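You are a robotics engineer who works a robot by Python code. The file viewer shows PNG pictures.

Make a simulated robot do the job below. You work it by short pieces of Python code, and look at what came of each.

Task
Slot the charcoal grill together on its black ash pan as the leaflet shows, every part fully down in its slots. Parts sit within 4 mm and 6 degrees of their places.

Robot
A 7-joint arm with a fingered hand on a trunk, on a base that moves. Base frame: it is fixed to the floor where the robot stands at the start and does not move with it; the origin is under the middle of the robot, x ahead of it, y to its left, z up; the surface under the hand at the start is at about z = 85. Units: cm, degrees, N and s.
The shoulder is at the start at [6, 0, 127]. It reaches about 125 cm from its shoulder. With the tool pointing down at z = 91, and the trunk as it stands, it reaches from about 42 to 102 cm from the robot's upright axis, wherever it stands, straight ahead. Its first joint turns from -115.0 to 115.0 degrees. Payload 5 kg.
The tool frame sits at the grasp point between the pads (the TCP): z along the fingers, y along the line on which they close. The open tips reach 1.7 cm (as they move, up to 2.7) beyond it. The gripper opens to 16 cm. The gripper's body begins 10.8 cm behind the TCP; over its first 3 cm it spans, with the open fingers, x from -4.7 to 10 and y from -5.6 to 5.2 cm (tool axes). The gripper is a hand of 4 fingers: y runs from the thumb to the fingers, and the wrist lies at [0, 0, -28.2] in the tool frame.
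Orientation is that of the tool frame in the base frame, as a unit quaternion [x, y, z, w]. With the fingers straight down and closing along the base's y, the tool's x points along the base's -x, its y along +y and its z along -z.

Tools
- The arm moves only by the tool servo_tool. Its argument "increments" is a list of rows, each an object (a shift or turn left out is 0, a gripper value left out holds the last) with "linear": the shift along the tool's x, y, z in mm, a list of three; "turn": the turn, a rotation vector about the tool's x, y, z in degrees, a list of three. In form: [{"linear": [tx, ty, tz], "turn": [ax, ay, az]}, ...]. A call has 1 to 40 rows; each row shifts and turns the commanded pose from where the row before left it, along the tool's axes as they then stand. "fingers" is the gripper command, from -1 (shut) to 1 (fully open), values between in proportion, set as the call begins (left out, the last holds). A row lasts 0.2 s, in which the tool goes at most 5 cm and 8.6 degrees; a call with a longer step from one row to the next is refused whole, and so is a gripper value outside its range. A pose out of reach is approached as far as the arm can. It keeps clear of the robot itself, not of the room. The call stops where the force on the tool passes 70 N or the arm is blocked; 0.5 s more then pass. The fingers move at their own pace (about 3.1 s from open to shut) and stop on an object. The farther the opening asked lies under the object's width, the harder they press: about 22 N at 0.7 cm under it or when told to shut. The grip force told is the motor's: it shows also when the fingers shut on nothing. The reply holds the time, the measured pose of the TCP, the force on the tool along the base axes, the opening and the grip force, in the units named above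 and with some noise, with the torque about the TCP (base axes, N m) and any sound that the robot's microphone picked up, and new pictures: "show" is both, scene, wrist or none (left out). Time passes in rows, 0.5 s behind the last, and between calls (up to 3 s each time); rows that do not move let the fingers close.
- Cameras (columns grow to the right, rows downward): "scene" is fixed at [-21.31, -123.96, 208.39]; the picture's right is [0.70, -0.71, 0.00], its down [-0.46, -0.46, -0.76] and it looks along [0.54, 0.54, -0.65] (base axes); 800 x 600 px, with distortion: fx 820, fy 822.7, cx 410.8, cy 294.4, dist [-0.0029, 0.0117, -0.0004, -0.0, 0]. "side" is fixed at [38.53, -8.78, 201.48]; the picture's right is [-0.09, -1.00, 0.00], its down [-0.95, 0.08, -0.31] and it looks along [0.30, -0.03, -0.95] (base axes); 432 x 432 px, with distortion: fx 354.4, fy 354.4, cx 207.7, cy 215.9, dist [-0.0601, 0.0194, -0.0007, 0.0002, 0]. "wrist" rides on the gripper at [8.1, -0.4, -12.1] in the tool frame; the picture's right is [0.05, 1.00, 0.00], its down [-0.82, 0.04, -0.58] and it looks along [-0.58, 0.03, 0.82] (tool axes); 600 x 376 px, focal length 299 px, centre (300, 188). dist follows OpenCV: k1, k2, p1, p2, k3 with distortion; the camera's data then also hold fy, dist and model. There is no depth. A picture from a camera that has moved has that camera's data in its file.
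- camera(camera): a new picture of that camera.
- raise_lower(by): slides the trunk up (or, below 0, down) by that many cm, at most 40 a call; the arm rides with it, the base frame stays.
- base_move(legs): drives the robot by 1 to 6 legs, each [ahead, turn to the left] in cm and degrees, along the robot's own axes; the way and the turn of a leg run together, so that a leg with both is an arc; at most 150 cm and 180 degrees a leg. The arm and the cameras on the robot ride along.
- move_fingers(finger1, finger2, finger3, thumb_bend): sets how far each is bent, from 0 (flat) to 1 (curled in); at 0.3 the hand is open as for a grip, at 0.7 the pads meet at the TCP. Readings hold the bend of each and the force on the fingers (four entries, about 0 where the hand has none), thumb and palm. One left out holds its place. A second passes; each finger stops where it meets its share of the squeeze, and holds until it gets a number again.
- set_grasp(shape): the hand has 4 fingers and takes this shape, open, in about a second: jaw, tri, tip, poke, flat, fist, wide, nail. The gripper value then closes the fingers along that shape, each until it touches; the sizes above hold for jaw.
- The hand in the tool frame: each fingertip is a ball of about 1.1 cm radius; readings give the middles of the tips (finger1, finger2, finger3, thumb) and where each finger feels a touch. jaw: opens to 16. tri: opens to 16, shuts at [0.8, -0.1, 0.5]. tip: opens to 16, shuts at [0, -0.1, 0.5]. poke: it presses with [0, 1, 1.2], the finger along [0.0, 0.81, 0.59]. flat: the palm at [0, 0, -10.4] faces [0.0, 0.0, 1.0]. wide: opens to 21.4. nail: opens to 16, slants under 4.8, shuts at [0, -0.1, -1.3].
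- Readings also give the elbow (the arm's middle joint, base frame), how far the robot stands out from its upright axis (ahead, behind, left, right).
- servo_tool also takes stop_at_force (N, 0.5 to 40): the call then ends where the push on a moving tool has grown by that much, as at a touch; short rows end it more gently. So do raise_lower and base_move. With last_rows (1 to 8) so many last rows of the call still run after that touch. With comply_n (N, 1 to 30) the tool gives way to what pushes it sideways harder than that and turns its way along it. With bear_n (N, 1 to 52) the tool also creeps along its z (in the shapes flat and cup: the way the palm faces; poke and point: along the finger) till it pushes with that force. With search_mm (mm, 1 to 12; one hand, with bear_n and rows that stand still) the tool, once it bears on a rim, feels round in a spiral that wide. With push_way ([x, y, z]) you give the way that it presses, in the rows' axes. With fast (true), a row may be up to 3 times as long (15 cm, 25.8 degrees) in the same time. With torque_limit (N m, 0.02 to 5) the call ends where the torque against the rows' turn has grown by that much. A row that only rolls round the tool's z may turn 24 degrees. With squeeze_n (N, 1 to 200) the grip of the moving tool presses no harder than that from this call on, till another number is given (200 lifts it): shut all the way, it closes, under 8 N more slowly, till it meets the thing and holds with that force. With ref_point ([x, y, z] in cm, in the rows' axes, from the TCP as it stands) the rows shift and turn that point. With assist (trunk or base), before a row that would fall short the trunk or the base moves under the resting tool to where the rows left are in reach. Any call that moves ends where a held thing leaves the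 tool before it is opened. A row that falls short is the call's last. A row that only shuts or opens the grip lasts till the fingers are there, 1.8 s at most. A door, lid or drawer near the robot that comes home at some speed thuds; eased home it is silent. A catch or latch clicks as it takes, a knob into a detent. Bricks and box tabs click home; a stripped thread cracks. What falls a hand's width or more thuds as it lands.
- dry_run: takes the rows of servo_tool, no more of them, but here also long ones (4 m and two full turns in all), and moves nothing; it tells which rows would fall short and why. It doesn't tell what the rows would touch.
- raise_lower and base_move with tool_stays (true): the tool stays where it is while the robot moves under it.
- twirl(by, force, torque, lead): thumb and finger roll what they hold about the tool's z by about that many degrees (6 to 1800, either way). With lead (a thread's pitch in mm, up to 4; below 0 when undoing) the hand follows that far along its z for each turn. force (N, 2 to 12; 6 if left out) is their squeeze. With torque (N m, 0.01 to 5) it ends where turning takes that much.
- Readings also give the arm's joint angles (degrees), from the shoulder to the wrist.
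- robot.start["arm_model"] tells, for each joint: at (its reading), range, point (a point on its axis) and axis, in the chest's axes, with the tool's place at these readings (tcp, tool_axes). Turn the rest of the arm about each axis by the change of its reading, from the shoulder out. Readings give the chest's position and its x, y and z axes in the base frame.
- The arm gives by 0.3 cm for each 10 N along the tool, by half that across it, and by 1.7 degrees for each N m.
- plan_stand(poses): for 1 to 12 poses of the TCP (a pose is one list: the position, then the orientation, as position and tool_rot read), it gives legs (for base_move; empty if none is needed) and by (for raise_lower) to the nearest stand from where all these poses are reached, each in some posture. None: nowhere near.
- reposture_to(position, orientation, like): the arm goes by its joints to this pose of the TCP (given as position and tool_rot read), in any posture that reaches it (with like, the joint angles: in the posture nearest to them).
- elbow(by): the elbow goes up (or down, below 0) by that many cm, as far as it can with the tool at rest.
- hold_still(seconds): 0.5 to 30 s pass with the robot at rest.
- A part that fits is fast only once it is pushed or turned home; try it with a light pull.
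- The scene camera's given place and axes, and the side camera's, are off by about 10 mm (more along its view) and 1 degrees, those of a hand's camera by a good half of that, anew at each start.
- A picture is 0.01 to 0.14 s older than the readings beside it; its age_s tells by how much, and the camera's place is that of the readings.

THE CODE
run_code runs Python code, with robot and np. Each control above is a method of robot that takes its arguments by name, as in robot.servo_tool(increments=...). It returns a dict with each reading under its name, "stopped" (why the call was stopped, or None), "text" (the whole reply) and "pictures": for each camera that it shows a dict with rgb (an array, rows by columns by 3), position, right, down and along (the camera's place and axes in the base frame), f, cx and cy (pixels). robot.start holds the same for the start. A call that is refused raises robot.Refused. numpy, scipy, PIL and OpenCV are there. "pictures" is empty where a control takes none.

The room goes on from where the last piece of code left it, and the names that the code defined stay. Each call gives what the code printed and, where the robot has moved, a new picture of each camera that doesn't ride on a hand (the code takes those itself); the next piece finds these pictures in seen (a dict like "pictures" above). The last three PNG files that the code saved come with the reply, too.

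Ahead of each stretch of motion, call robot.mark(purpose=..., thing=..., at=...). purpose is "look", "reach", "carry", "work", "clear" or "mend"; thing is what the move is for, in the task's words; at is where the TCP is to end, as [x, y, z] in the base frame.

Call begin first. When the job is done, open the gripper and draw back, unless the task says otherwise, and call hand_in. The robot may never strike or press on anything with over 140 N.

Request:
begin()

```text
The code runs in /workdir/runs/start0.
time_s: 0.0
position: [61.67, -14.82, 115.76]
tool_rot: [-0.001, 1.0, 0.001, 0.0]
force: [0.5, -1.0, 1.2]
moment: [0.03, 0.01, -0.04]
gripper_width: 15.99
gripper_force: 0.0
shape: jaw
bend: [0.3, 0.3, 0.3, 0.3]
finger forces: [0.0, 0.0, 0.1, 0.0, 0.0, 0.0]
fingertips: [[3.01, 8.96, 0.65], [-0.02, 8.95, 0.72], [-2.99, 8.94, 0.72], [0.03, -9.11, 0.39]]
joint angles: [29.3, 20.7, 17.2, 113.4, -8.2, 47.0, -97.6]
elbow: [25.45, -9.46, 172.08]
trunk travel left (down, up): [-62.5, 36.5]
robot x, y, heading: [-0.22, -0.48, -0.0]
stands out: [67.5, 31.0, 35.0, 35.0]
chest position: [0.06, -0.05, 127.01]
chest axes: [[1.0, 0.0, -0.0001], [0.0, 1.0, 0.0], [0.0001, 0.0, 1.0]]
at 0 s; pictures: scene, side
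```

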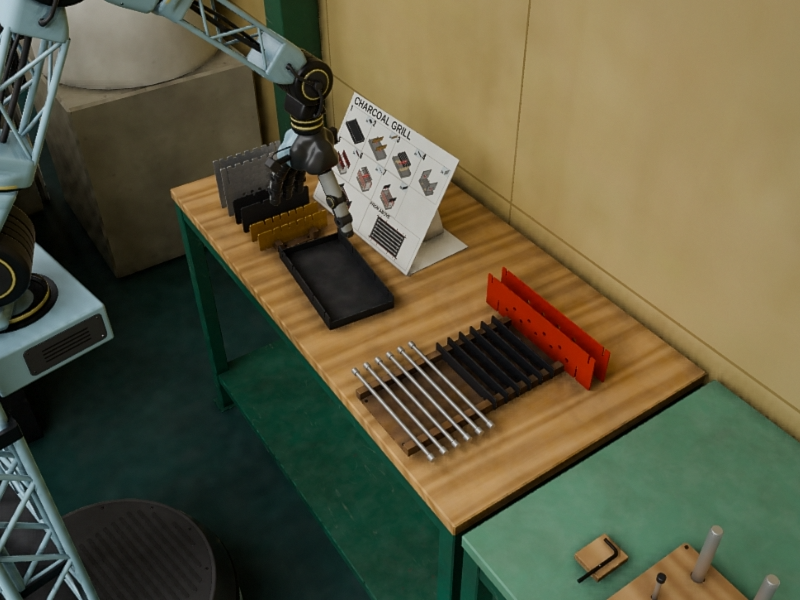

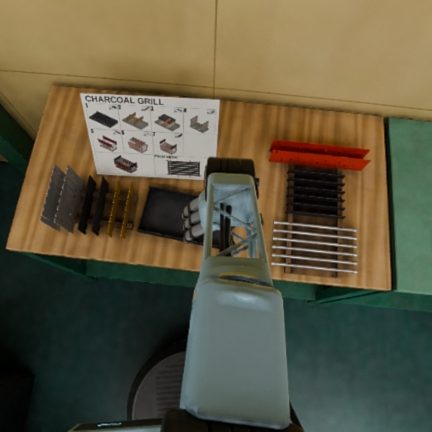

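```python
import numpy as np, cv2
from PIL import Image
print(robot.start.keys())
print(robot.start['arm_model'])
for k,v in robot.start['pictures'].items():
    print(k,{a:(b if a!='rgb' else b.shape) for a,b in v.items()})
r=robot.camera(camera='wrist')
print(r['text'])
w=r['pictures']['wrist']
print({a:(b if a!='rgb' else b.shape) for a,b in w.items()})
def save(img,name,s=1,box=None):
    if box is not None:
        x0,y0,x1,y1=box; img=img[y0:y1,x0:x1]
    if s!=1: img=cv2.resize(img,None,fx=s,fy=s,interpolation=cv2.INTER_CUBIC)
    Image.fromarray(img).save(name)
S0=robot.start['pictures']['scene']; D0=robot.start['pictures']['side']; W0=w
save(w['rgb'],'w.png',2)
save(S0['rgb'],'s.png',5,(300,80,480,290))
save(D0['rgb'],'d.png',7,(70,85,230,185))
```

```text
dict_keys(['stopped', 'text', 'time_s', 'position', 'tool_rot', 'force', 'moment', 'gripper_width', 'gripper_force', 'shape', 'bend', 'finger forces', 'fingertips', 'joint angles', 'elbow', 'trunk travel left (down, up)', 'robot x, y, heading', 'stands out', 'chest position', 'chest axes', 'pictures', 'arm_model'])
{'at': [29.29, 20.75, 17.15, 113.38, -8.24, 47.01, -97.56], 'range': [[-112.0, 112.0], [-18.0, 155.0], [-147.0, 147.0], [2.0, 147.0], [-164.0, 164.0], [-115.0, 115.0], [-172.0, 172.0]], 'point': [[5.99, 0.0, -9.99], [5.99, 0.0, 0.01], [10.62, -2.6, 14.01], [25.4, -9.43, 45.23], [38.9, -11.85, 38.31], [61.63, -14.87, 16.95], [61.63, -14.87, 9.95]], 'axis': [[0.0001, 0.0, -1.0], [0.4893, 0.8721, 0.0], [0.3089, -0.1733, 0.9352], [0.227, 0.9683, 0.1045], [0.7252, -0.0965, -0.6817], [0.1315, 0.9913, -0.0004], [0.0001, -0.0004, -1.0]], 'slides': [False, False, False, False, False, False, False], 'tcp': [61.63, -14.88, -11.23], 'tool_axes': [[-1.0, 0.0, -0.0001], [0.0, 1.0, -0.0004], [0.0001, -0.0004, -1.0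]]}
scene {'position': array([ -21.31, -123.96,  208.39]), 'right': array([ 0.7041, -0.7101,  0.    ]), 'down': array([-0.4613, -0.4574, -0.7603]), 'along': array([ 0.5399,  0.5353, -0.6496]), 'f': 820.0, 'cx': 410.8, 'cy': 294.4, 'fy': 822.7, 'dist': array([-0.0029,  0.0117, -0.0004, -0.    ,  0.    ]), 'model': 'radial', 'age_s': 0.049, 'rgb': (600, 800, 3)}
wrist {'position': array([ 53.51, -15.28, 128.01]), 'right': array([-5.140e-02,  9.987e-01,  1.000e-04]), 'down': array([0.8161, 0.042 , 0.5763]), 'along': array([ 0.5756,  0.0296, -0.8172]), 'f': 299.2, 'cx': 300.0, 'cy': 188.0, 'age_s': 0.02, 'rgb': (376, 600, 3)}
side {'position': array([ 38.53,  -8.78, 201.48]), 'right': array([-0.0856, -0.9963,  0.    ]), 'down': array([-0.9487,  0.0815, -0.3054]), 'along': array([ 0.3042, -0.0261, -0.9522]), 'f': 354.4, 'cx': 207.7, 'cy': 215.9, 'fy': 354.4, 'dist': array([-0.0601,  0.0194, -0.0007,  0.0002,  0.    ]), 'model': 'radial', 'age_s': 0.022, 'rgb': (432, 432, 3)}
taken
{'position': array([ 53.51, -15.28, 128.01]), 'right': array([-5.140e-02,  9.987e-01,  1.000e-04]), 'down': array([0.8161, 0.042 , 0.5763]), 'along': array([ 0.5756,  0.0296, -0.8172]), 'f': 299.2, 'cx': 300.0, 'cy': 188.0, 'age_s': 0.02, 'rgb': (376, 600, 3)}
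at 0 s; pictures: w.png, s.png, d.png
```

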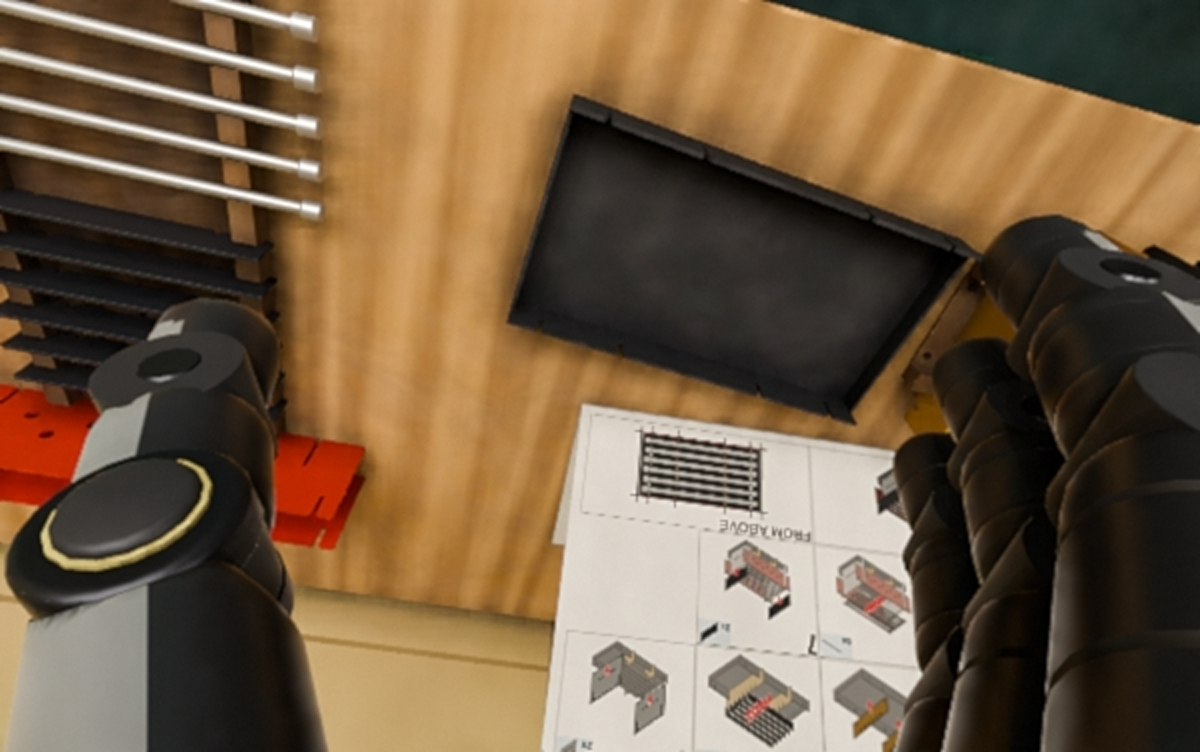

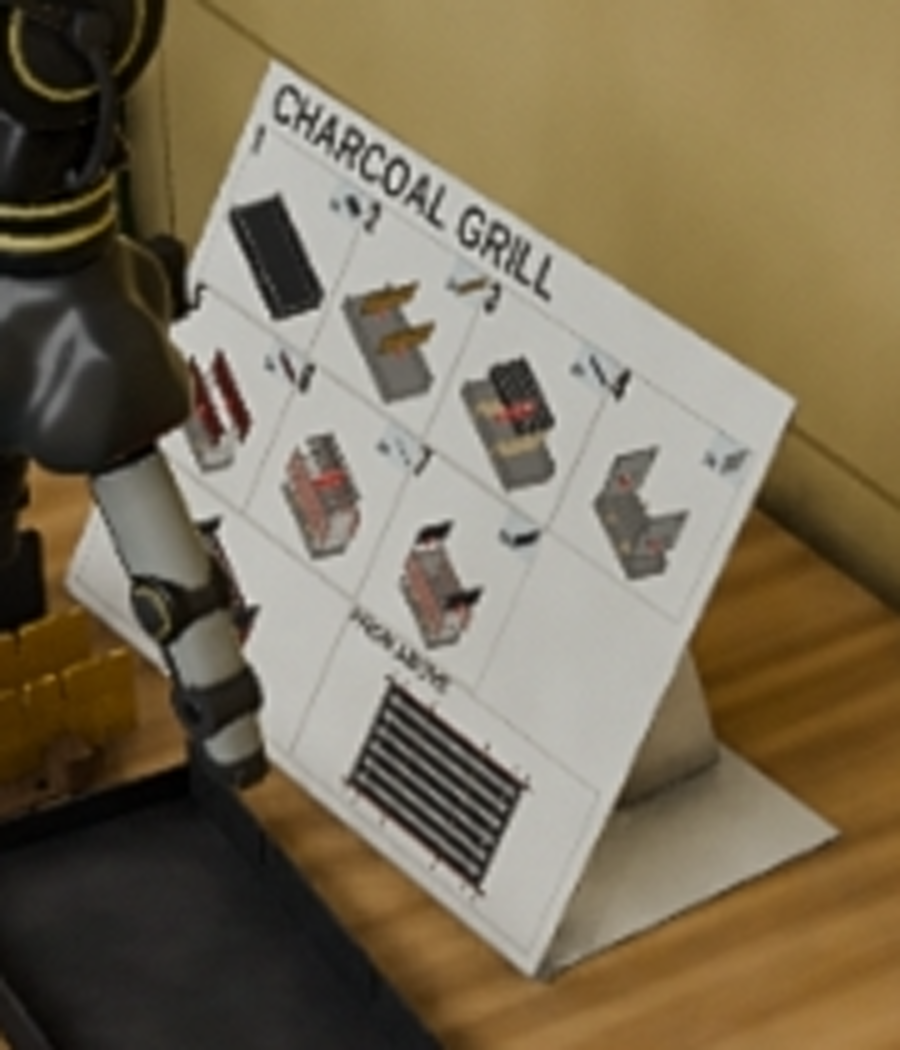

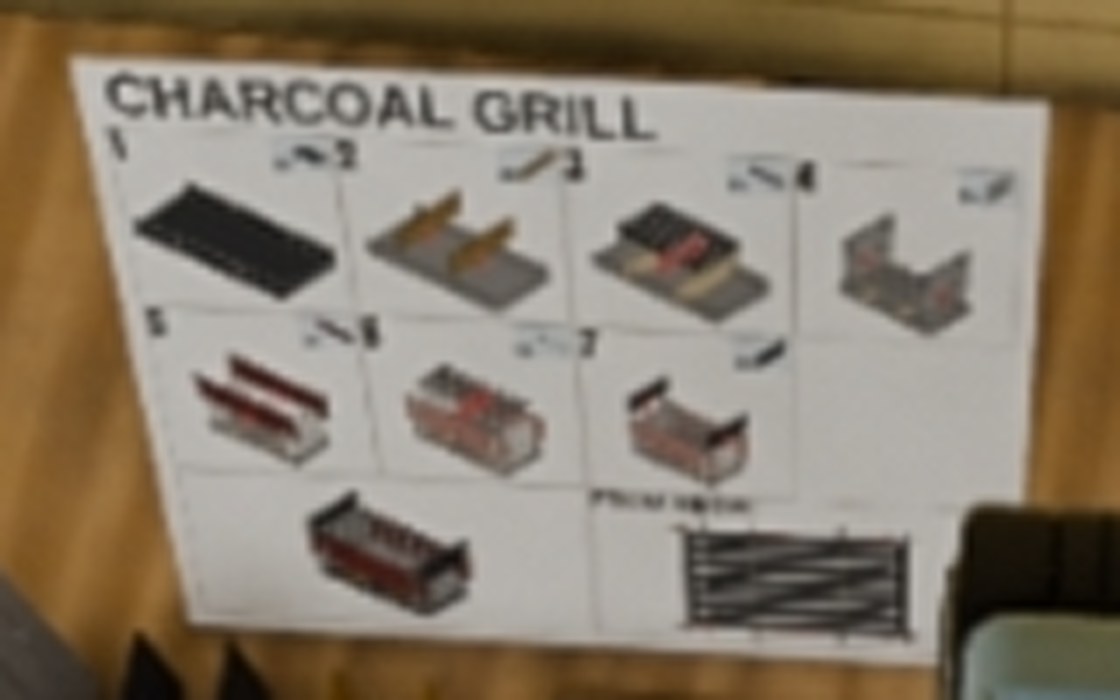

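```python
def avg(cam,n=8):
    ims=[]
    for i in range(n):
        p=robot.camera(camera=cam)['pictures'][cam]; ims.append(p['rgb'].astype(np.float32))
    p=dict(p); p['f32']=np.mean(ims,0); p['rgb']=np.clip(p['f32']+.5,0,255).astype(np.uint8); return p
S0=avg('scene',12); D0=avg('side',12); W0=avg('wrist',12)
def gam(img,g=0.6): return (255*(img/255.)**g).astype(np.uint8)
save(gam(S0['f32']),'a.png',6,(195,125,405,335))
save(gam(S0['f32']),'b.png',4,(340,255,620,475))
save(gam(W0['f32'])[::-1,::-1],'c.png',5,(130,0,340,185))
```

```text
at 0 s; pictures: a.png, b.png, c.png
```

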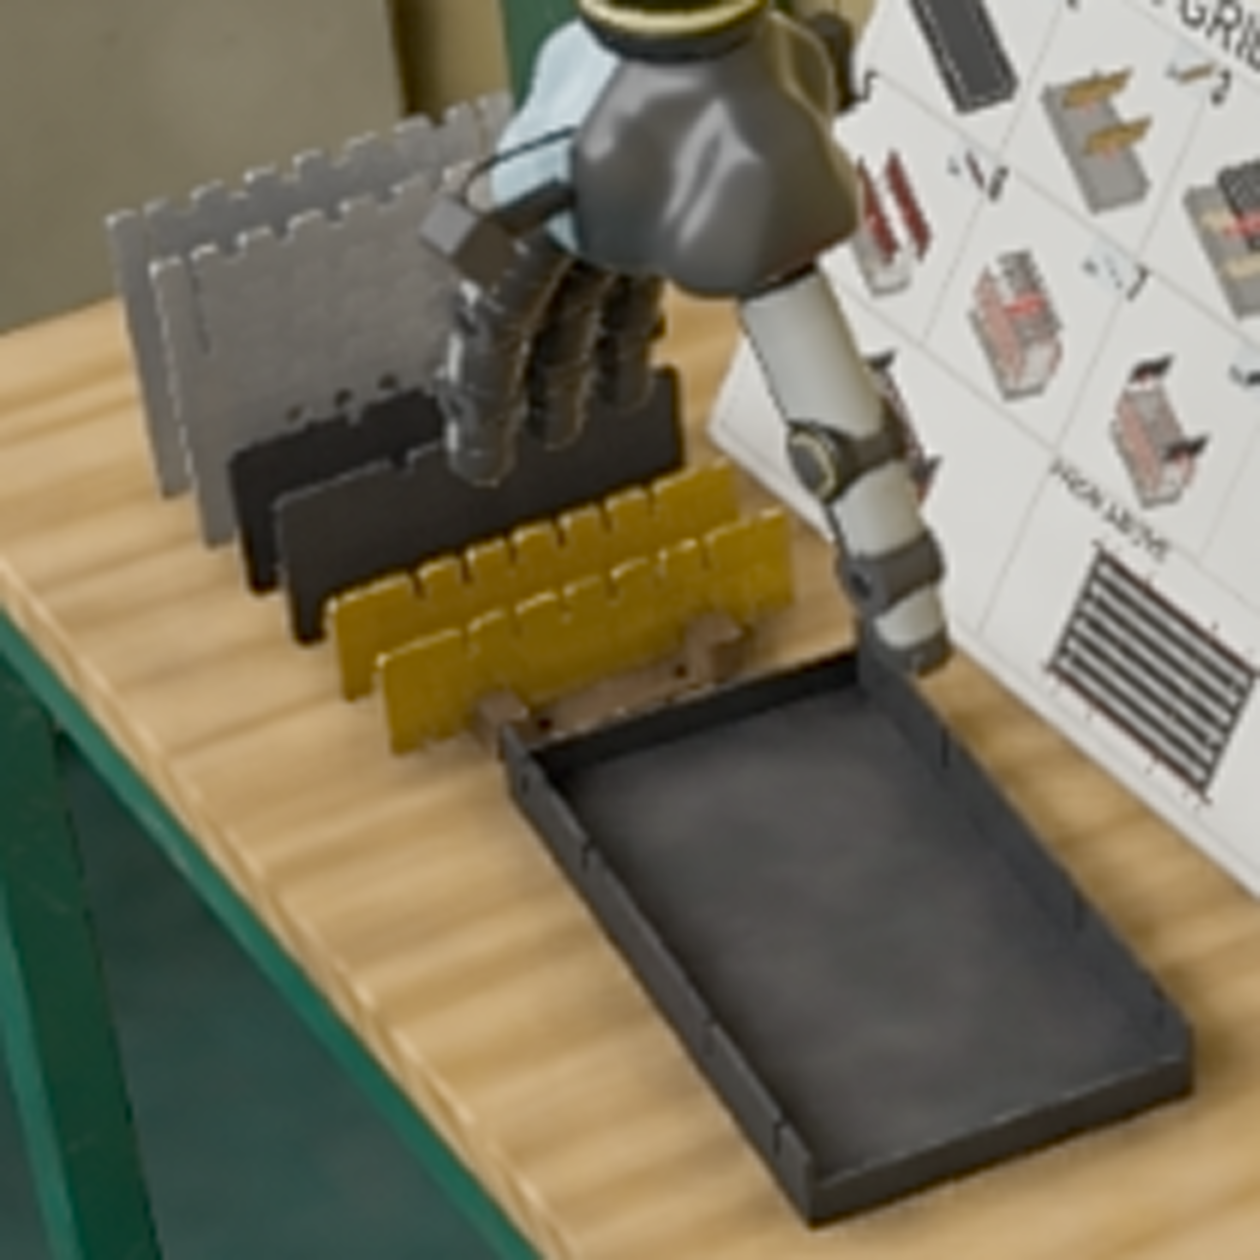

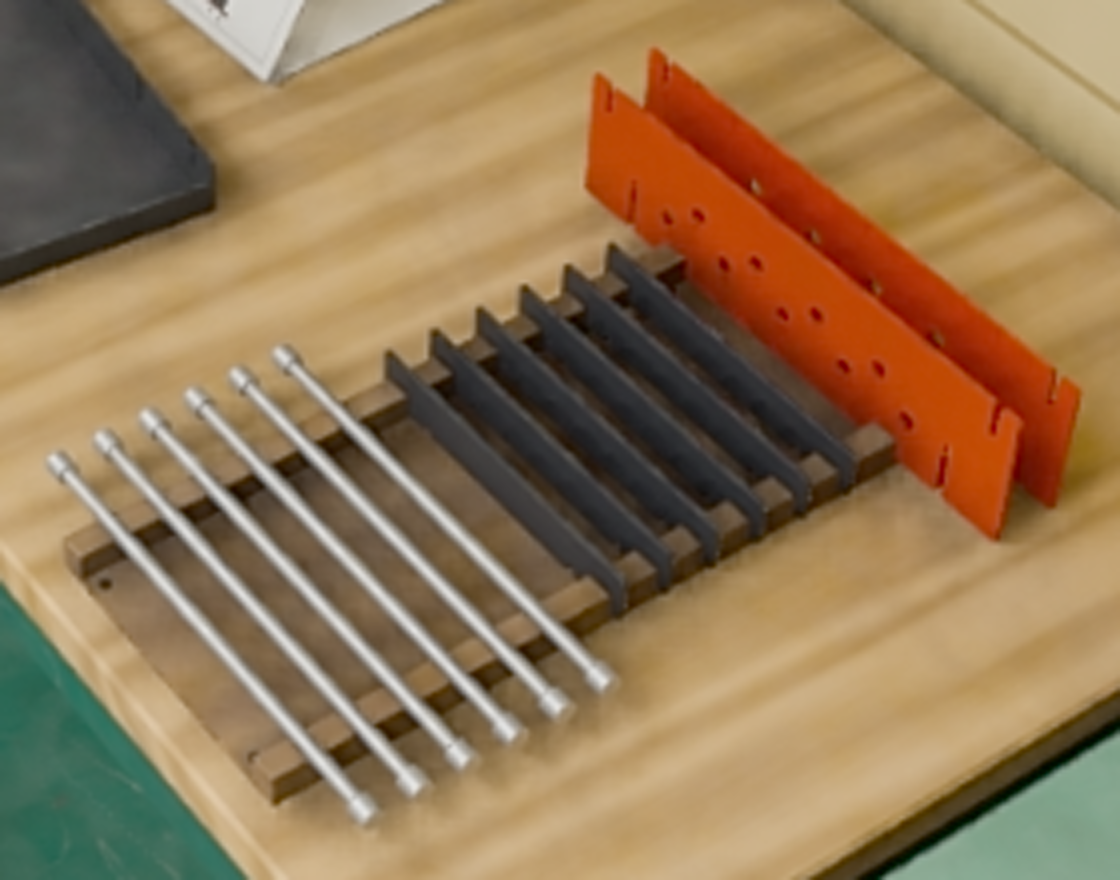

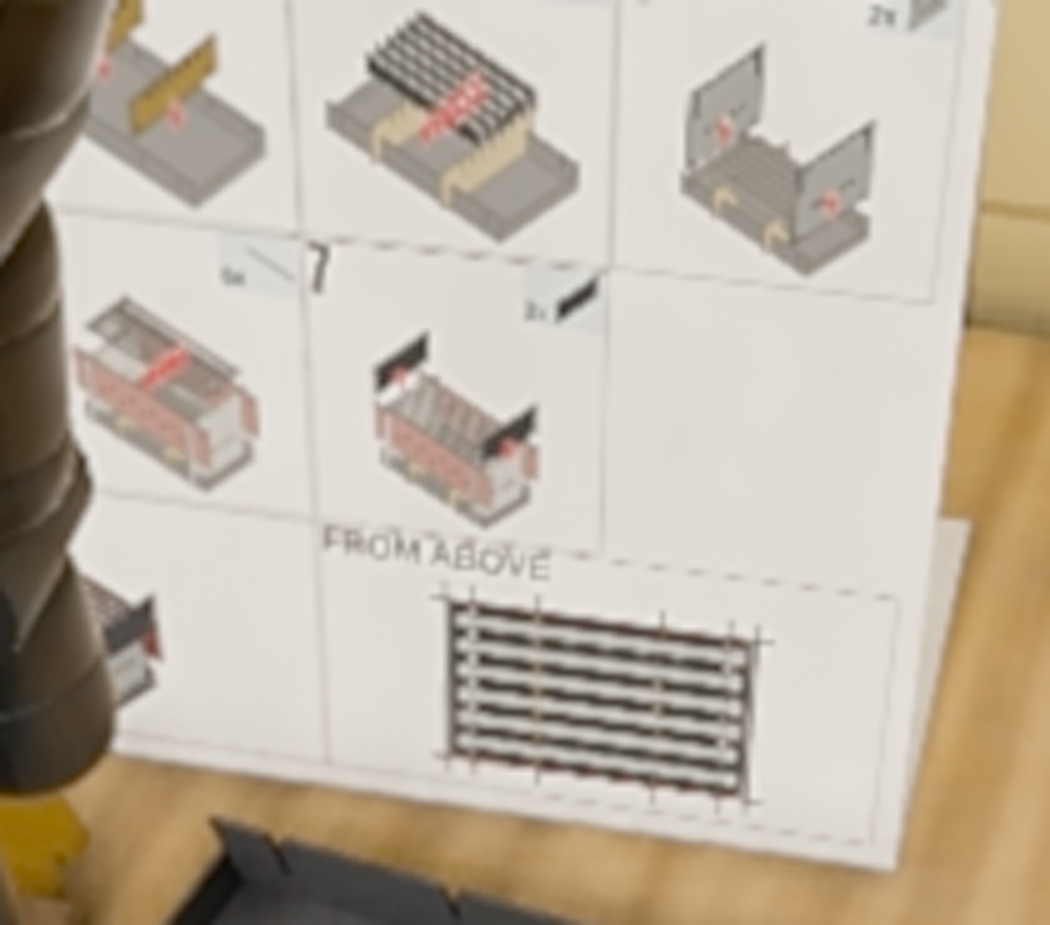

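```python
save(gam(D0['f32']),'a.png',7,(30,150,230,260))
save(gam(D0['f32']),'b.png',7,(255,130,395,290))
save(gam(W0['f32'],0.5),'c.png',5,(240,30,510,230))
```

```text
at 0 s; pictures: a.png, b.png, c.png
```

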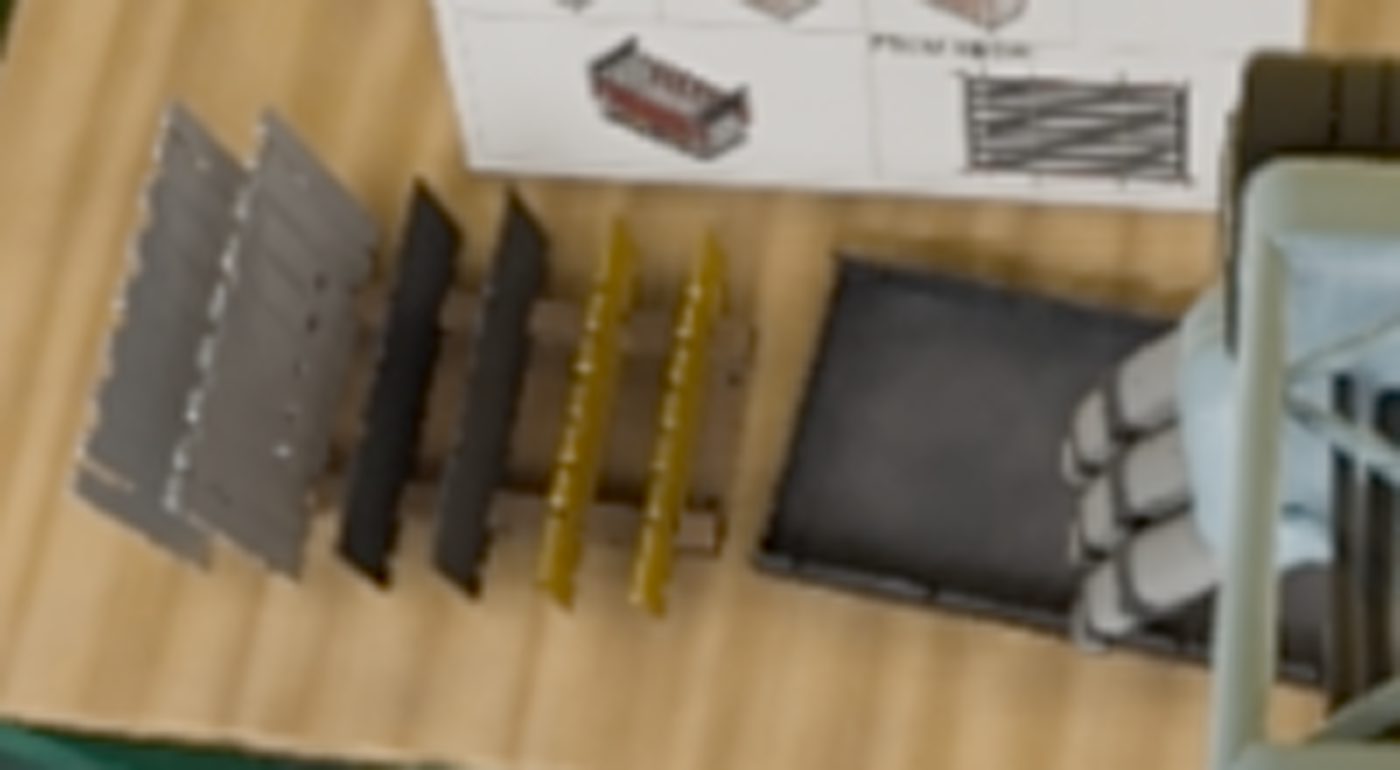

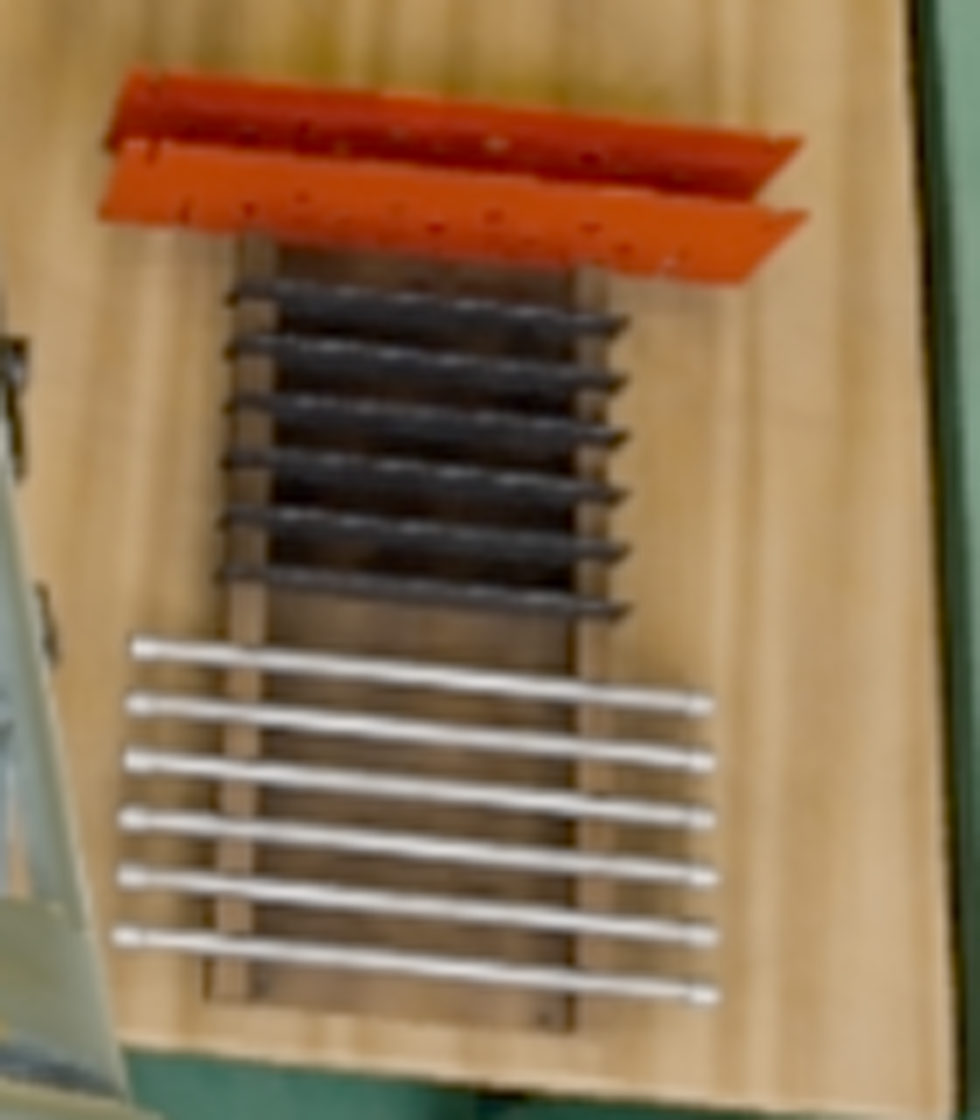

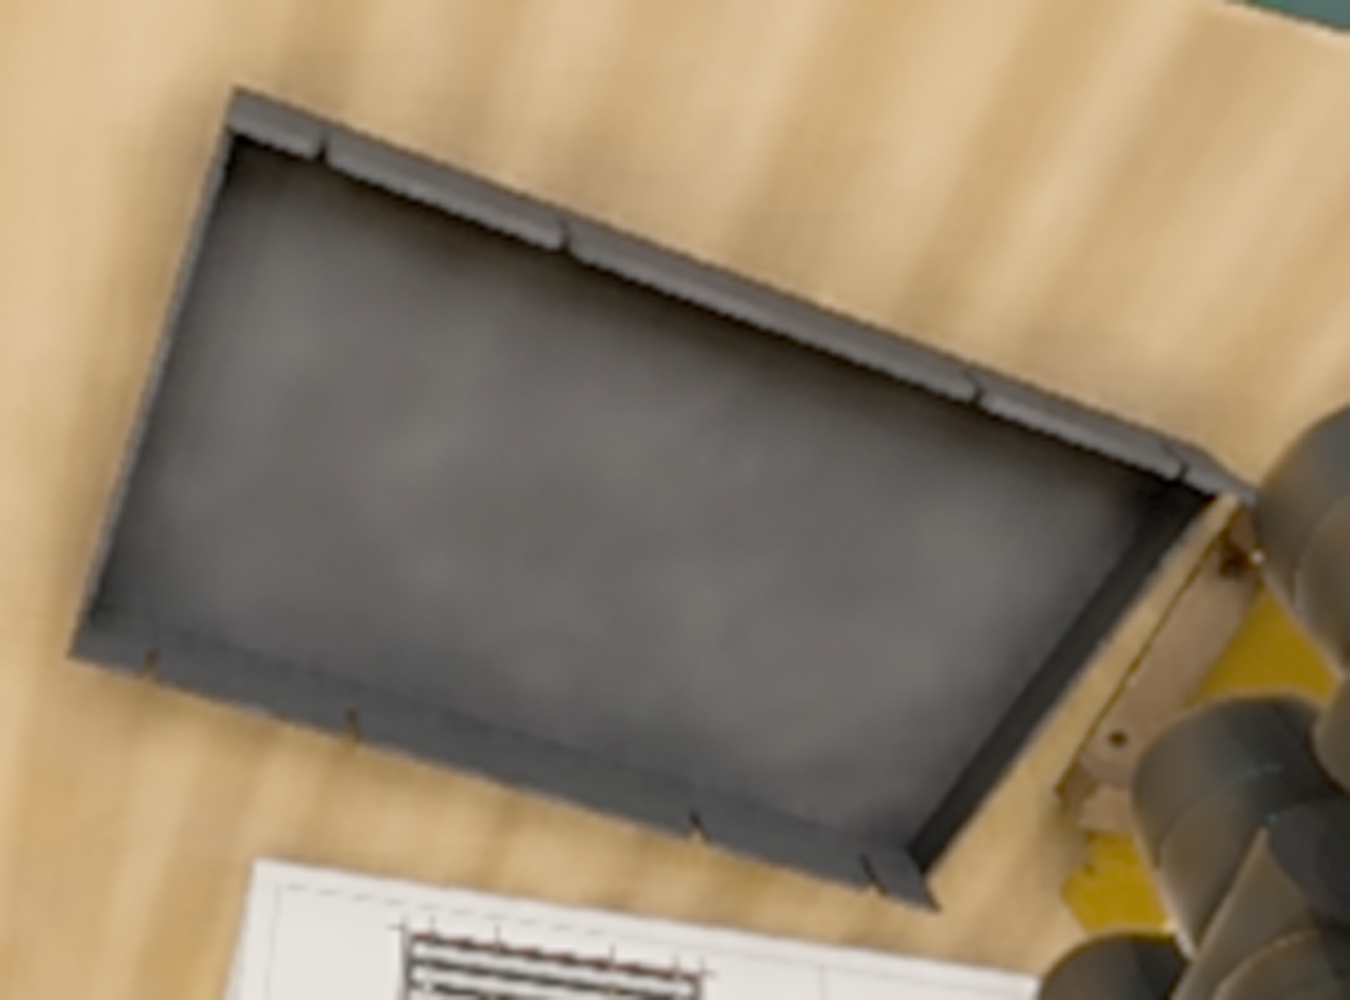

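```python
from scipy.spatial.transform import Rotation as Rot
from scipy.optimize import least_squares
np.set_printoptions(precision=3,suppress=True,linewidth=150)
def camR(c):
    R=np.array([c['right'],c['down'],c['along']],float)
    u,s,vt=np.linalg.svd(R); return u@vt
def camK(c): return np.array([[c['f'],0,c['cx']],[0,c.get('fy',c['f']),c['cy']],[0,0,1.]])
def proj(c,P):
    P=np.atleast_2d(np.asarray(P,float)); q=(P-c['position'])@camR(c).T
    x=q[:,0]/q[:,2]; y=q[:,1]/q[:,2]
    if 'dist' in c:
        k1,k2,p1,p2,k3=c['dist']; r2=x*x+y*y; d=1+k1*r2+k2*r2**2+k3*r2**3
        x,y=x*d+2*p1*x*y+p2*(r2+2*x*x), y*d+p1*(r2+2*y*y)+2*p2*x*y
    return np.c_[c['f']*x+c['cx'],c.get('fy',c['f'])*y+c['cy']]
def ray(c,uv):
    uv=np.atleast_2d(np.asarray(uv,float))
    n=cv2.undistortPoints(uv.reshape(-1,1,2),camK(c),np.asarray(c.get('dist',np.zeros(5)),float)).reshape(-1,2)
    d=np.c_[n,np.ones(len(n))]@camR(c); return d/np.linalg.norm(d,axis=1,keepdims=True)
def onz(c,uv,z):
    d=ray(c,uv); t=(z-c['position'][2])/d[:,2]; return c['position']+d*t[:,None]
def onplane(c,uv,p0,n):
    d=ray(c,uv); t=((np.asarray(p0)-c['position'])@n)/(d@n); return c['position']+d*t[:,None]
def tri(obs):
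    A=np.zeros((3,3));b=np.zeros(3)
    for c,uv in obs:
        d=ray(c,uv)[0]; M=np.eye(3)-np.outer(d,d); A+=M; b+=M@c['position']
    P=np.linalg.solve(A,b); return P,[np.round(proj(c,P)[0]-uv,1) for c,uv in obs]
def uc(p,x0,y0,s): return (np.asarray(p,float)+.5)/s-.5+np.array([x0,y0])
wc=lambda *p:uc(p,240,30,5); sa=lambda *p:uc(p,195,125,6); sb=lambda *p:uc(p,340,255,4); da=lambda *p:uc(p,30,150,7); db=lambda *p:uc(p,255,130,7); ww=lambda *p:uc(p,0,0,2)
pts={
'nrb':{'W':wc(236,88),'S':sa(812,1228)},
'frt':{'W':wc(68,655),'S':sa(1190,1030)},
'nlb':{'W':wc(1192,445),'S':sa(510,790)},
'nlt':{'S':sa(503,725),'D':da(755,568)},
'flt':{'W':wc(940,910),'D':da(838,252)},
'sn3':{'W':wc(975,402),'S':sa(590,845),'D':da(932,595)},
'sn2':{'W':wc(566,250),'S':sa(710,1025)},
'sn1':{'W':wc(321,160),'S':sa(778,1125)},
'y1n':{'S':sa(380,657),'D':da(630,605)},
'y1f':{'S':sa(785,510),'D':da(708,226)},
'y2n':{'S':sa(330,602),'D':da(537,592)},
'y2f':{'S':sa(733,458),'D':da(618,215)},
'h1n':{'S':sa(275,500),'D':da(432,560)},
'h1f':{'S':sa(678,365),'D':da(512,183)},
'h2n':{'S':sa(228,455),'D':da(335,548)},
'g1n':{'S':sa(152,264),'D':da(168,508)},
'g2n':{'S':sa(108,218),'D':da(72,490)},
'r1tl':{'S':sb(596,72),'D':db(128,140),'W':ww(364,446)},
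'r2tl':{'S':sb(652,47),'D':db(135,68),'W':ww(333,549)},
'r1tr':{'S':sb(1020,420),'D':db(810,213)},
'r2tr':{'S':sb(1080,390),'D':db(805,138)},
'r1br':{'S':sb(998,540),'D':db(738,284)},
'r1bl':{'S':sb(586,187),'D':db(100,216)},
'rod6l':{'S':sb(286,358),'D':db(143,648),'W':ww(311,210)},
'rod5l':{'S':sb(243,380),'D':db(139,703),'W':ww(309,169)},
'rod4l':{'S':sb(199,401),'D':db(136,760),'W':ww(307,125)},
'rod3l':{'S':sb(153,422),'D':db(133,818),'W':ww(306,78)},
'rod2l':{'S':sb(107,443),'D':db(130,876),'W':ww(303,26)},
'rod1l':{'S':sb(61,466),'D':db(126,936)},
'rod6r':{'S':sb(600,679),'D':db(701,705)},
'rod1r':{'S':sb(362,809),'D':db(705,995)},
'b1l':{'S':sb(388,350),'D':db(220,570)},
'b1r':{'S':sb(626,577),'D':db(632,608)},
'b6l':{'S':sb(611,242),'D':db(232,285)},
'b6r':{'S':sb(855,455),'D':db(628,320)},
'scr1':{'S':sa(545,722),'W':wc(1230,563)},
'scr2':{'S':sa(680,670),'W':wc(1118,739),'D':da(735,379)},
}
C={'W':W0,'S':S0,'D':D0}
for k,o in pts.items():
    P,e=tri([(C[a],b) for a,b in o.items()]); print(k,P,dict(zip(o,e)))
```

```text
nrb [ 61.366 -16.64   83.487] {'W': array([ 0.3, -0.5]), 'S': array([ 0.3, -0.1])}
frt [ 76.958 -21.304  86.925] {'W': array([ 0.7, -3.2]), 'S': array([ 1.6, -1.6])}
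nlb [71.039 14.464 81.669] {'W': array([-1.6,  1.1]), 'S': array([-1.1, -0. ])}
nlt [71.216 12.506 86.408] {'S': array([ 3.6, -1.3]), 'D': array([-1. ,  2.6])}
flt [86.548  7.959 88.052] {'W': array([-4.7,  4.5]), 'D': array([-1.8,  2.7])}
sn3 [68.746  4.343 86.285] {'W': array([-5.1,  3.7]), 'S': array([ 2.4, -1.9]), 'D': array([-1.8,  4. ])}
sn2 [64.5   -7.404 85.946] {'W': array([ 0.6, -0.8]), 'S': array([ 0.5, -0.2])}
sn1 [ 62.278 -14.207  86.578] {'W': array([ 1. , -1.8]), 'S': array([ 1. , -0.4])}
y1n [69.513 18.262 87.733] {'S': array([ 3.6, -1.2]), 'D': array([-1.1,  2.6])}
y1f [88.232 14.123 88.164] {'S': array([ 4.1, -2. ]), 'D': array([-1.1,  3.2])}
y2n [70.409 22.707 87.836] {'S': array([ 4. , -1.2]), 'D': array([-1.2,  2.9])}
y2f [89.14  18.575 88.284] {'S': array([ 4.2, -2. ]), 'D': array([-1.1,  3.3])}
h1n [71.411 26.992 90.487] {'S': array([ 4.7, -1.5]), 'D': array([-1.5,  3.5])}
h1f [90.275 23.295 90.399] {'S': array([ 4.4, -2.1]), 'D': array([-1.2,  3.5])}
h2n [72.478 31.8   89.971] {'S': array([ 5. , -1.5]), 'D': array([-1.6,  3.7])}
g1n [73.022 36.768 96.94 ] {'S': array([ 4. , -1.1]), 'D': array([-1.4,  3.1])}
g2n [74.112 41.29  96.832] {'S': array([ 4.6, -1.2]), 'D': array([-1.7,  3.6])}
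r1tl [ 93.812 -35.263  89.727] {'S': array([1.5, 6.5]), 'D': array([-3.4,  7.9]), 'W': array([-4.1, 20.7])}
r2tl [ 97.703 -36.635  93.188] {'S': array([ 4.3, -4.1]), 'D': array([-0.4,  3.2]), 'W': array([ 1.2, -1.4])}
r1tr [ 87.668 -68.648  92.664] {'S': array([ 3.8, -2.8]), 'D': array([-1.1,  2.6])}
r2tr [ 91.807 -69.449  92.461] {'S': array([ 3.9, -3. ]), 'D': array([-1.1,  2.7])}
r1br [ 87.919 -68.723  83.837] {'S': array([ 4. , -2.8]), 'D': array([-1. ,  2.6])}
r1bl [ 94.142 -35.62   84.021] {'S': array([ 4.6, -3.1]), 'D': array([-1.1,  3.4])}
rod6l [ 69.913 -34.729  86.032] {'S': array([ 3.7, -2.5]), 'D': array([0.9, 3.7]), 'W': array([4.3, 2.7])}
rod5l [ 67.122 -34.215  85.958] {'S': array([ 3.6, -2.5]), 'D': array([1.1, 3.9]), 'W': array([4.8, 3.7])}
rod4l [ 64.291 -33.689  85.986] {'S': array([ 3.4, -2.4]), 'D': array([1.2, 4. ]), 'W': array([5.1, 4.6])}
rod3l [ 61.458 -33.117  86.029] {'S': array([ 3.3, -2.4]), 'D': array([1.1, 4.1]), 'W': array([5.1, 5.3])}
rod2l [ 58.62  -32.585  86.146] {'S': array([ 3.3, -2.5]), 'D': array([1.2, 4.3]), 'W': array([5.5, 6.3])}
rod1l [ 56.545 -31.554  85.008] {'S': array([ 4.3, -1.8]), 'D': array([-1. ,  2.8])}
rod6r [ 65.174 -61.132  85.482] {'S': array([ 4.5, -2.6]), 'D': array([-1.1,  2.8])}
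rod1r [ 51.205 -58.414  85.481] {'S': array([ 4.7, -2.3]), 'D': array([-1. ,  2.8])}
b1l [ 73.929 -38.468  86.281] {'S': array([ 3.7, -2. ]), 'D': array([-0.9,  2.5])}
b1r [ 70.172 -58.299  86.627] {'S': array([ 3.8, -2.2]), 'D': array([-0.9,  2.4])}
b6l [ 88.932 -41.382  86.438] {'S': array([ 3.5, -2.3]), 'D': array([-0.9,  2.5])}
b6r [ 85.22  -61.188  86.594] {'S': array([ 4. , -2.7]), 'D': array([-1. ,  2.7])}
scr1 [75.515 17.924 80.957] {'S': array([-1.2,  0.1]), 'W': array([-1.7,  1.2])}
scr2 [81.501 14.268 83.434] {'S': array([ 2.6, -3. ]), 'W': array([-6. ,  1.6]), 'D': array([-2.3,  4.1])}
at 0 s; pictures: none, as the robot has not moved
```

```python
del pts['r1tl']['W']
def adj(c,p):
    # p: shift in camera axes (cm), rotation (deg) in camera axes
    R=camR(c); d=dict(c); d['position']=c['position']+R.T@p[:3]
    R2=Rot.from_rotvec(np.radians(p[3:6])).as_matrix().T@R
    d['right'],d['down'],d['along']=R2; return d
names=list(pts)
P0=np.array([tri([(C[a],b) for a,b in pts[k].items()])[0] for k in names])
def res(x):
    cs={a:adj(C[a],x[6*i:6*i+6]) for i,a in enumerate('SDW')}
    P=x[18:].reshape(-1,3); r=[]
    for k,p in zip(names,P):
        for a,uv in pts[k].items(): r+=list((proj(cs[a],p)[0]-uv)/0.5)
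    r+=list(x[:6]/[.7,.7,1.2,.7,.7,.7])+list(x[6:12]/[.7,.7,1.2,.7,.7,.7])+list(x[12:18]/.35)
    return np.array(r)
s=least_squares(res,np.r_[np.zeros(18),P0.ravel()],loss='soft_l1')
print(s.x[:18].reshape(3,6),s.cost)
cs={a:adj(C[a],s.x[6*i:6*i+6]) for i,a in enumerate('SDW')}
PP=dict(zip(names,s.x[18:].reshape(-1,3)))
for k,p in PP.items(): print(k,p,{a:np.round(proj(cs[a],p)[0]-uv,1) for a,uv in pts[k].items()})
print('table edge',onz(cs['S'],[[171,190],[455,528],[706,373]],84.5))
for i in range(3):
    r=robot.camera(camera='wrist'); print(r.keys(), r['pictures']['wrist']['position'],r['pictures']['wrist']['right'])
print([m for m in dir(robot) if not m.startswith('_')])
```

```text
[[ 0.201 -0.241  0.311  0.459 -0.148  0.01 ]
 [ 0.142  0.161 -0.843 -0.858  0.058 -0.415]
 [ 0.025 -0.053  0.05  -0.182 -0.223  0.208]] 17.41155473874728
nrb [ 61.109 -16.656  85.954] {'W': array([-0. ,  0.1]), 'S': array([-0.1,  0. ])}
frt [ 76.27  -21.223  89.172] {'W': array([ 0. , -0.2]), 'S': array([ 0.3, -0.2])}
nlb [69.146 11.197 86.826] {'W': array([ 0.1, -0. ]), 'S': array([ 0.1, -0. ])}
nlt [69.152 11.345 89.986] {'S': array([-0.4,  0.1]), 'D': array([ 0.2, -0.9])}
flt [84.245  7.161 89.962] {'W': array([-0.2,  0.2]), 'D': array([-0.3,  0.6])}
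sn3 [67.203  3.253 89.473] {'W': array([ 0. , -0.2]), 'S': array([ 0.1, -0.1]), 'D': array([-0. , -0.4])}
sn2 [63.926 -8.086 88.973] {'W': array([ 0.1, -0.2]), 'S': array([ 0.6, -0.1])}
sn1 [ 62.031 -14.418  89.086] {'W': array([ 0.1, -0.2]), 'S': array([ 1.1, -0.2])}
y1n [67.411 16.898 91.416] {'S': array([-0.4,  0.1]), 'D': array([ 0.2, -0.8])}
y1f [85.699 13.002 91.595] {'S': array([-0.2,  0.1]), 'D': array([ 0.1, -0.2])}
y2n [68.165 21.165 91.634] {'S': array([-0.3,  0.1]), 'D': array([ 0.1, -0.4])}
y2f [86.508 17.305 91.808] {'S': array([-0.1,  0.1]), 'D': array([ 0.1, -0.2])}
h1n [69.043 25.307 94.293] {'S': array([ 0.3, -0.1]), 'D': array([-0.1,  0.4])}
h1f [87.549 21.877 93.948] {'S': array([ 0., -0.]), 'D': array([-0.,  0.])}
h2n [69.964 29.893 93.93 ] {'S': array([ 0.4, -0.1]), 'D': array([-0.2,  0.7])}
g1n [ 70.549  34.66  100.816] {'S': array([-0.2,  0. ]), 'D': array([ 0.1, -0.2])}
g2n [ 71.488  38.953 100.84 ] {'S': array([ 0.3, -0.1]), 'D': array([-0.1,  0.4])}
r1tl [ 92.099 -35.497  94.954] {'S': array([ 0.1, -0.1]), 'D': array([-0.1,  0.3])}
r2tl [ 96.074 -36.198  94.85 ] {'S': array([0.1, 0. ]), 'D': array([-0.7,  0.1]), 'W': array([-0.2,  0. ])}
r1tr [ 86.015 -68.1    94.867] {'S': array([-0.,  0.]), 'D': array([ 0., -0.])}
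r2tr [ 90.101 -68.866  94.624] {'S': array([ 0., -0.]), 'D': array([-0.,  0.])}
r1br [ 86.13  -68.143  86.309] {'S': array([-0.,  0.]), 'D': array([ 0., -0.])}
r1bl [ 91.998 -35.502  86.663] {'S': array([ 0.2, -0.1]), 'D': array([-0.1,  0.5])}
rod6l [ 68.766 -34.358  88.109] {'S': array([-0.1,  0.1]), 'D': array([ 0.1, -0.1]), 'W': array([-0.,  0.])}
rod5l [ 66.02  -33.874  88.043] {'S': array([-0.2,  0.1]), 'D': array([0.3, 0.1]), 'W': array([0. , 0.1])}
rod4l [ 63.266 -33.358  88.048] {'S': array([-0.2,  0.1]), 'D': array([0.2, 0.1]), 'W': array([0. , 0.2])}
rod3l [ 60.54  -32.784  88.04 ] {'S': array([-0.1,  0. ]), 'D': array([0., 0.]), 'W': array([-0.,  0.])}
rod2l [ 57.782 -32.271  88.116] {'S': array([ 0., -0.]), 'D': array([0. , 0.1]), 'W': array([0., 0.])}
rod1l [ 55.046 -31.734  88.012] {'S': array([-0.,  0.]), 'D': array([ 0., -0.])}
rod6r [ 63.638 -60.775  88.146] {'S': array([ 0.2, -0.1]), 'D': array([-0.1,  0.4])}
rod1r [ 49.868 -58.175  88.294] {'S': array([ 0.2, -0.1]), 'D': array([-0.1,  0.4])}
b1l [ 72.271 -38.438  89.037] {'S': array([-0.3,  0.1]), 'D': array([ 0.1, -0.6])}
b1r [ 68.646 -57.982  89.247] {'S': array([-0.1,  0.1]), 'D': array([ 0.1, -0.3])}
b6l [ 87.107 -41.218  89.032] {'S': array([-0.3,  0.2]), 'D': array([ 0.2, -0.8])}
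b6r [ 83.47  -60.737  89.046] {'S': array([-0.,  0.]), 'D': array([ 0., -0.])}
scr1 [72.705 13.612 87.1  ] {'S': array([-0.5,  0. ]), 'W': array([-0.1,  0.1])}
scr2 [79.366 12.817 86.704] {'S': array([-0.,  0.]), 'W': array([-0. ,  0.1]), 'D': array([-0.1,  0.3])}
table edge [[ 68.391  58.98   84.5  ]
 [ 43.838 -70.037  84.5  ]
 [108.977 -81.994  84.5  ]]
dict_keys(['stopped', 'text', 'taken', 'pictures']) [ 53.51 -15.28 128.01] [-0.051  0.999  0.   ]
dict_keys(['stopped', 'text', 'taken', 'pictures']) [ 53.51 -15.28 128.01] [-0.051  0.999  0.   ]
dict_keys(['stopped', 'text', 'taken', 'pictures']) [ 53.51 -15.28 128.01] [-0.051  0.999  0.   ]
['Refused', 'start']
at 0 s; pictures: none, as the robot has not moved
```

```python
LOG=[]
def Rq(r): return Rot.from_quat(r['tool_rot']).as_matrix()
def brief(r):
    print('t',r['time_s'],'pos',r['position'],'q',r['tool_rot'],'F',r['force'],'M',r['moment'],'w',r['gripper_width'],'gf',r['gripper_force'],'stop',r['stopped'])
    print('  ff',r['finger forces'],'tips',r['fingertips'],'j',r['joint angles'],'snd',r.get('sound'))
robot.mark(purpose='reach',thing='first yellow bearer',at=[75.7,-14.8,115.8])
last=robot.base_move(legs=[[14,0]])
print(last['text'])
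W1=avg('wrist',8); S1=avg('scene',8); D1=avg('side',8)
print({a:b for a,b in W1.items() if a not in('rgb','f32')})
save(gam(W1['f32'],0.6),'c.png',2.5)
```

```text
time_s: 1.6
position: [75.88, -14.89, 115.61]
tool_rot: [-0.001, 1.0, 0.001, -0.001]
force: [-1.4, 0.0, 0.4]
moment: [0.02, 0.06, 0.01]
gripper_width: 15.99
gripper_force: 0.0
shape: jaw
bend: [0.3, 0.3, 0.3, 0.3]
finger forces: [0.0, 0.1, 0.0, 0.0, 0.0, 0.1]
fingertips: [[3.01, 8.96, 0.65], [-0.02, 8.95, 0.72], [-2.99, 8.94, 0.72], [0.03, -9.11, 0.39]]
joint angles: [29.3, 20.8, 17.2, 113.4, -8.2, 47.0, -97.6]
elbow: [39.34, -9.48, 172.39]
trunk travel left (down, up): [-62.5, 36.5]
robot x, y, heading: [13.96, 0.15, -0.2]
stands out: [67.6, 31.0, 35.0, 35.0]
chest position: [14.11, 0.0, 126.98]
chest axes: [[1.0, 0.0, -0.0007], [0.0, 1.0, 0.0], [0.0007, 0.0, 1.0]]
{'position': array([ 67.64, -15.25, 127.93]), 'right': array([-0.051,  0.999, -0.002]), 'down': array([0.816, 0.043, 0.577]), 'along': array([ 0.576,  0.028, -0.817]), 'f': 299.2, 'cx': 300.0, 'cy': 188.0, 'age_s': 0.032}
at 2 s; pictures: scene, side, c.png
```

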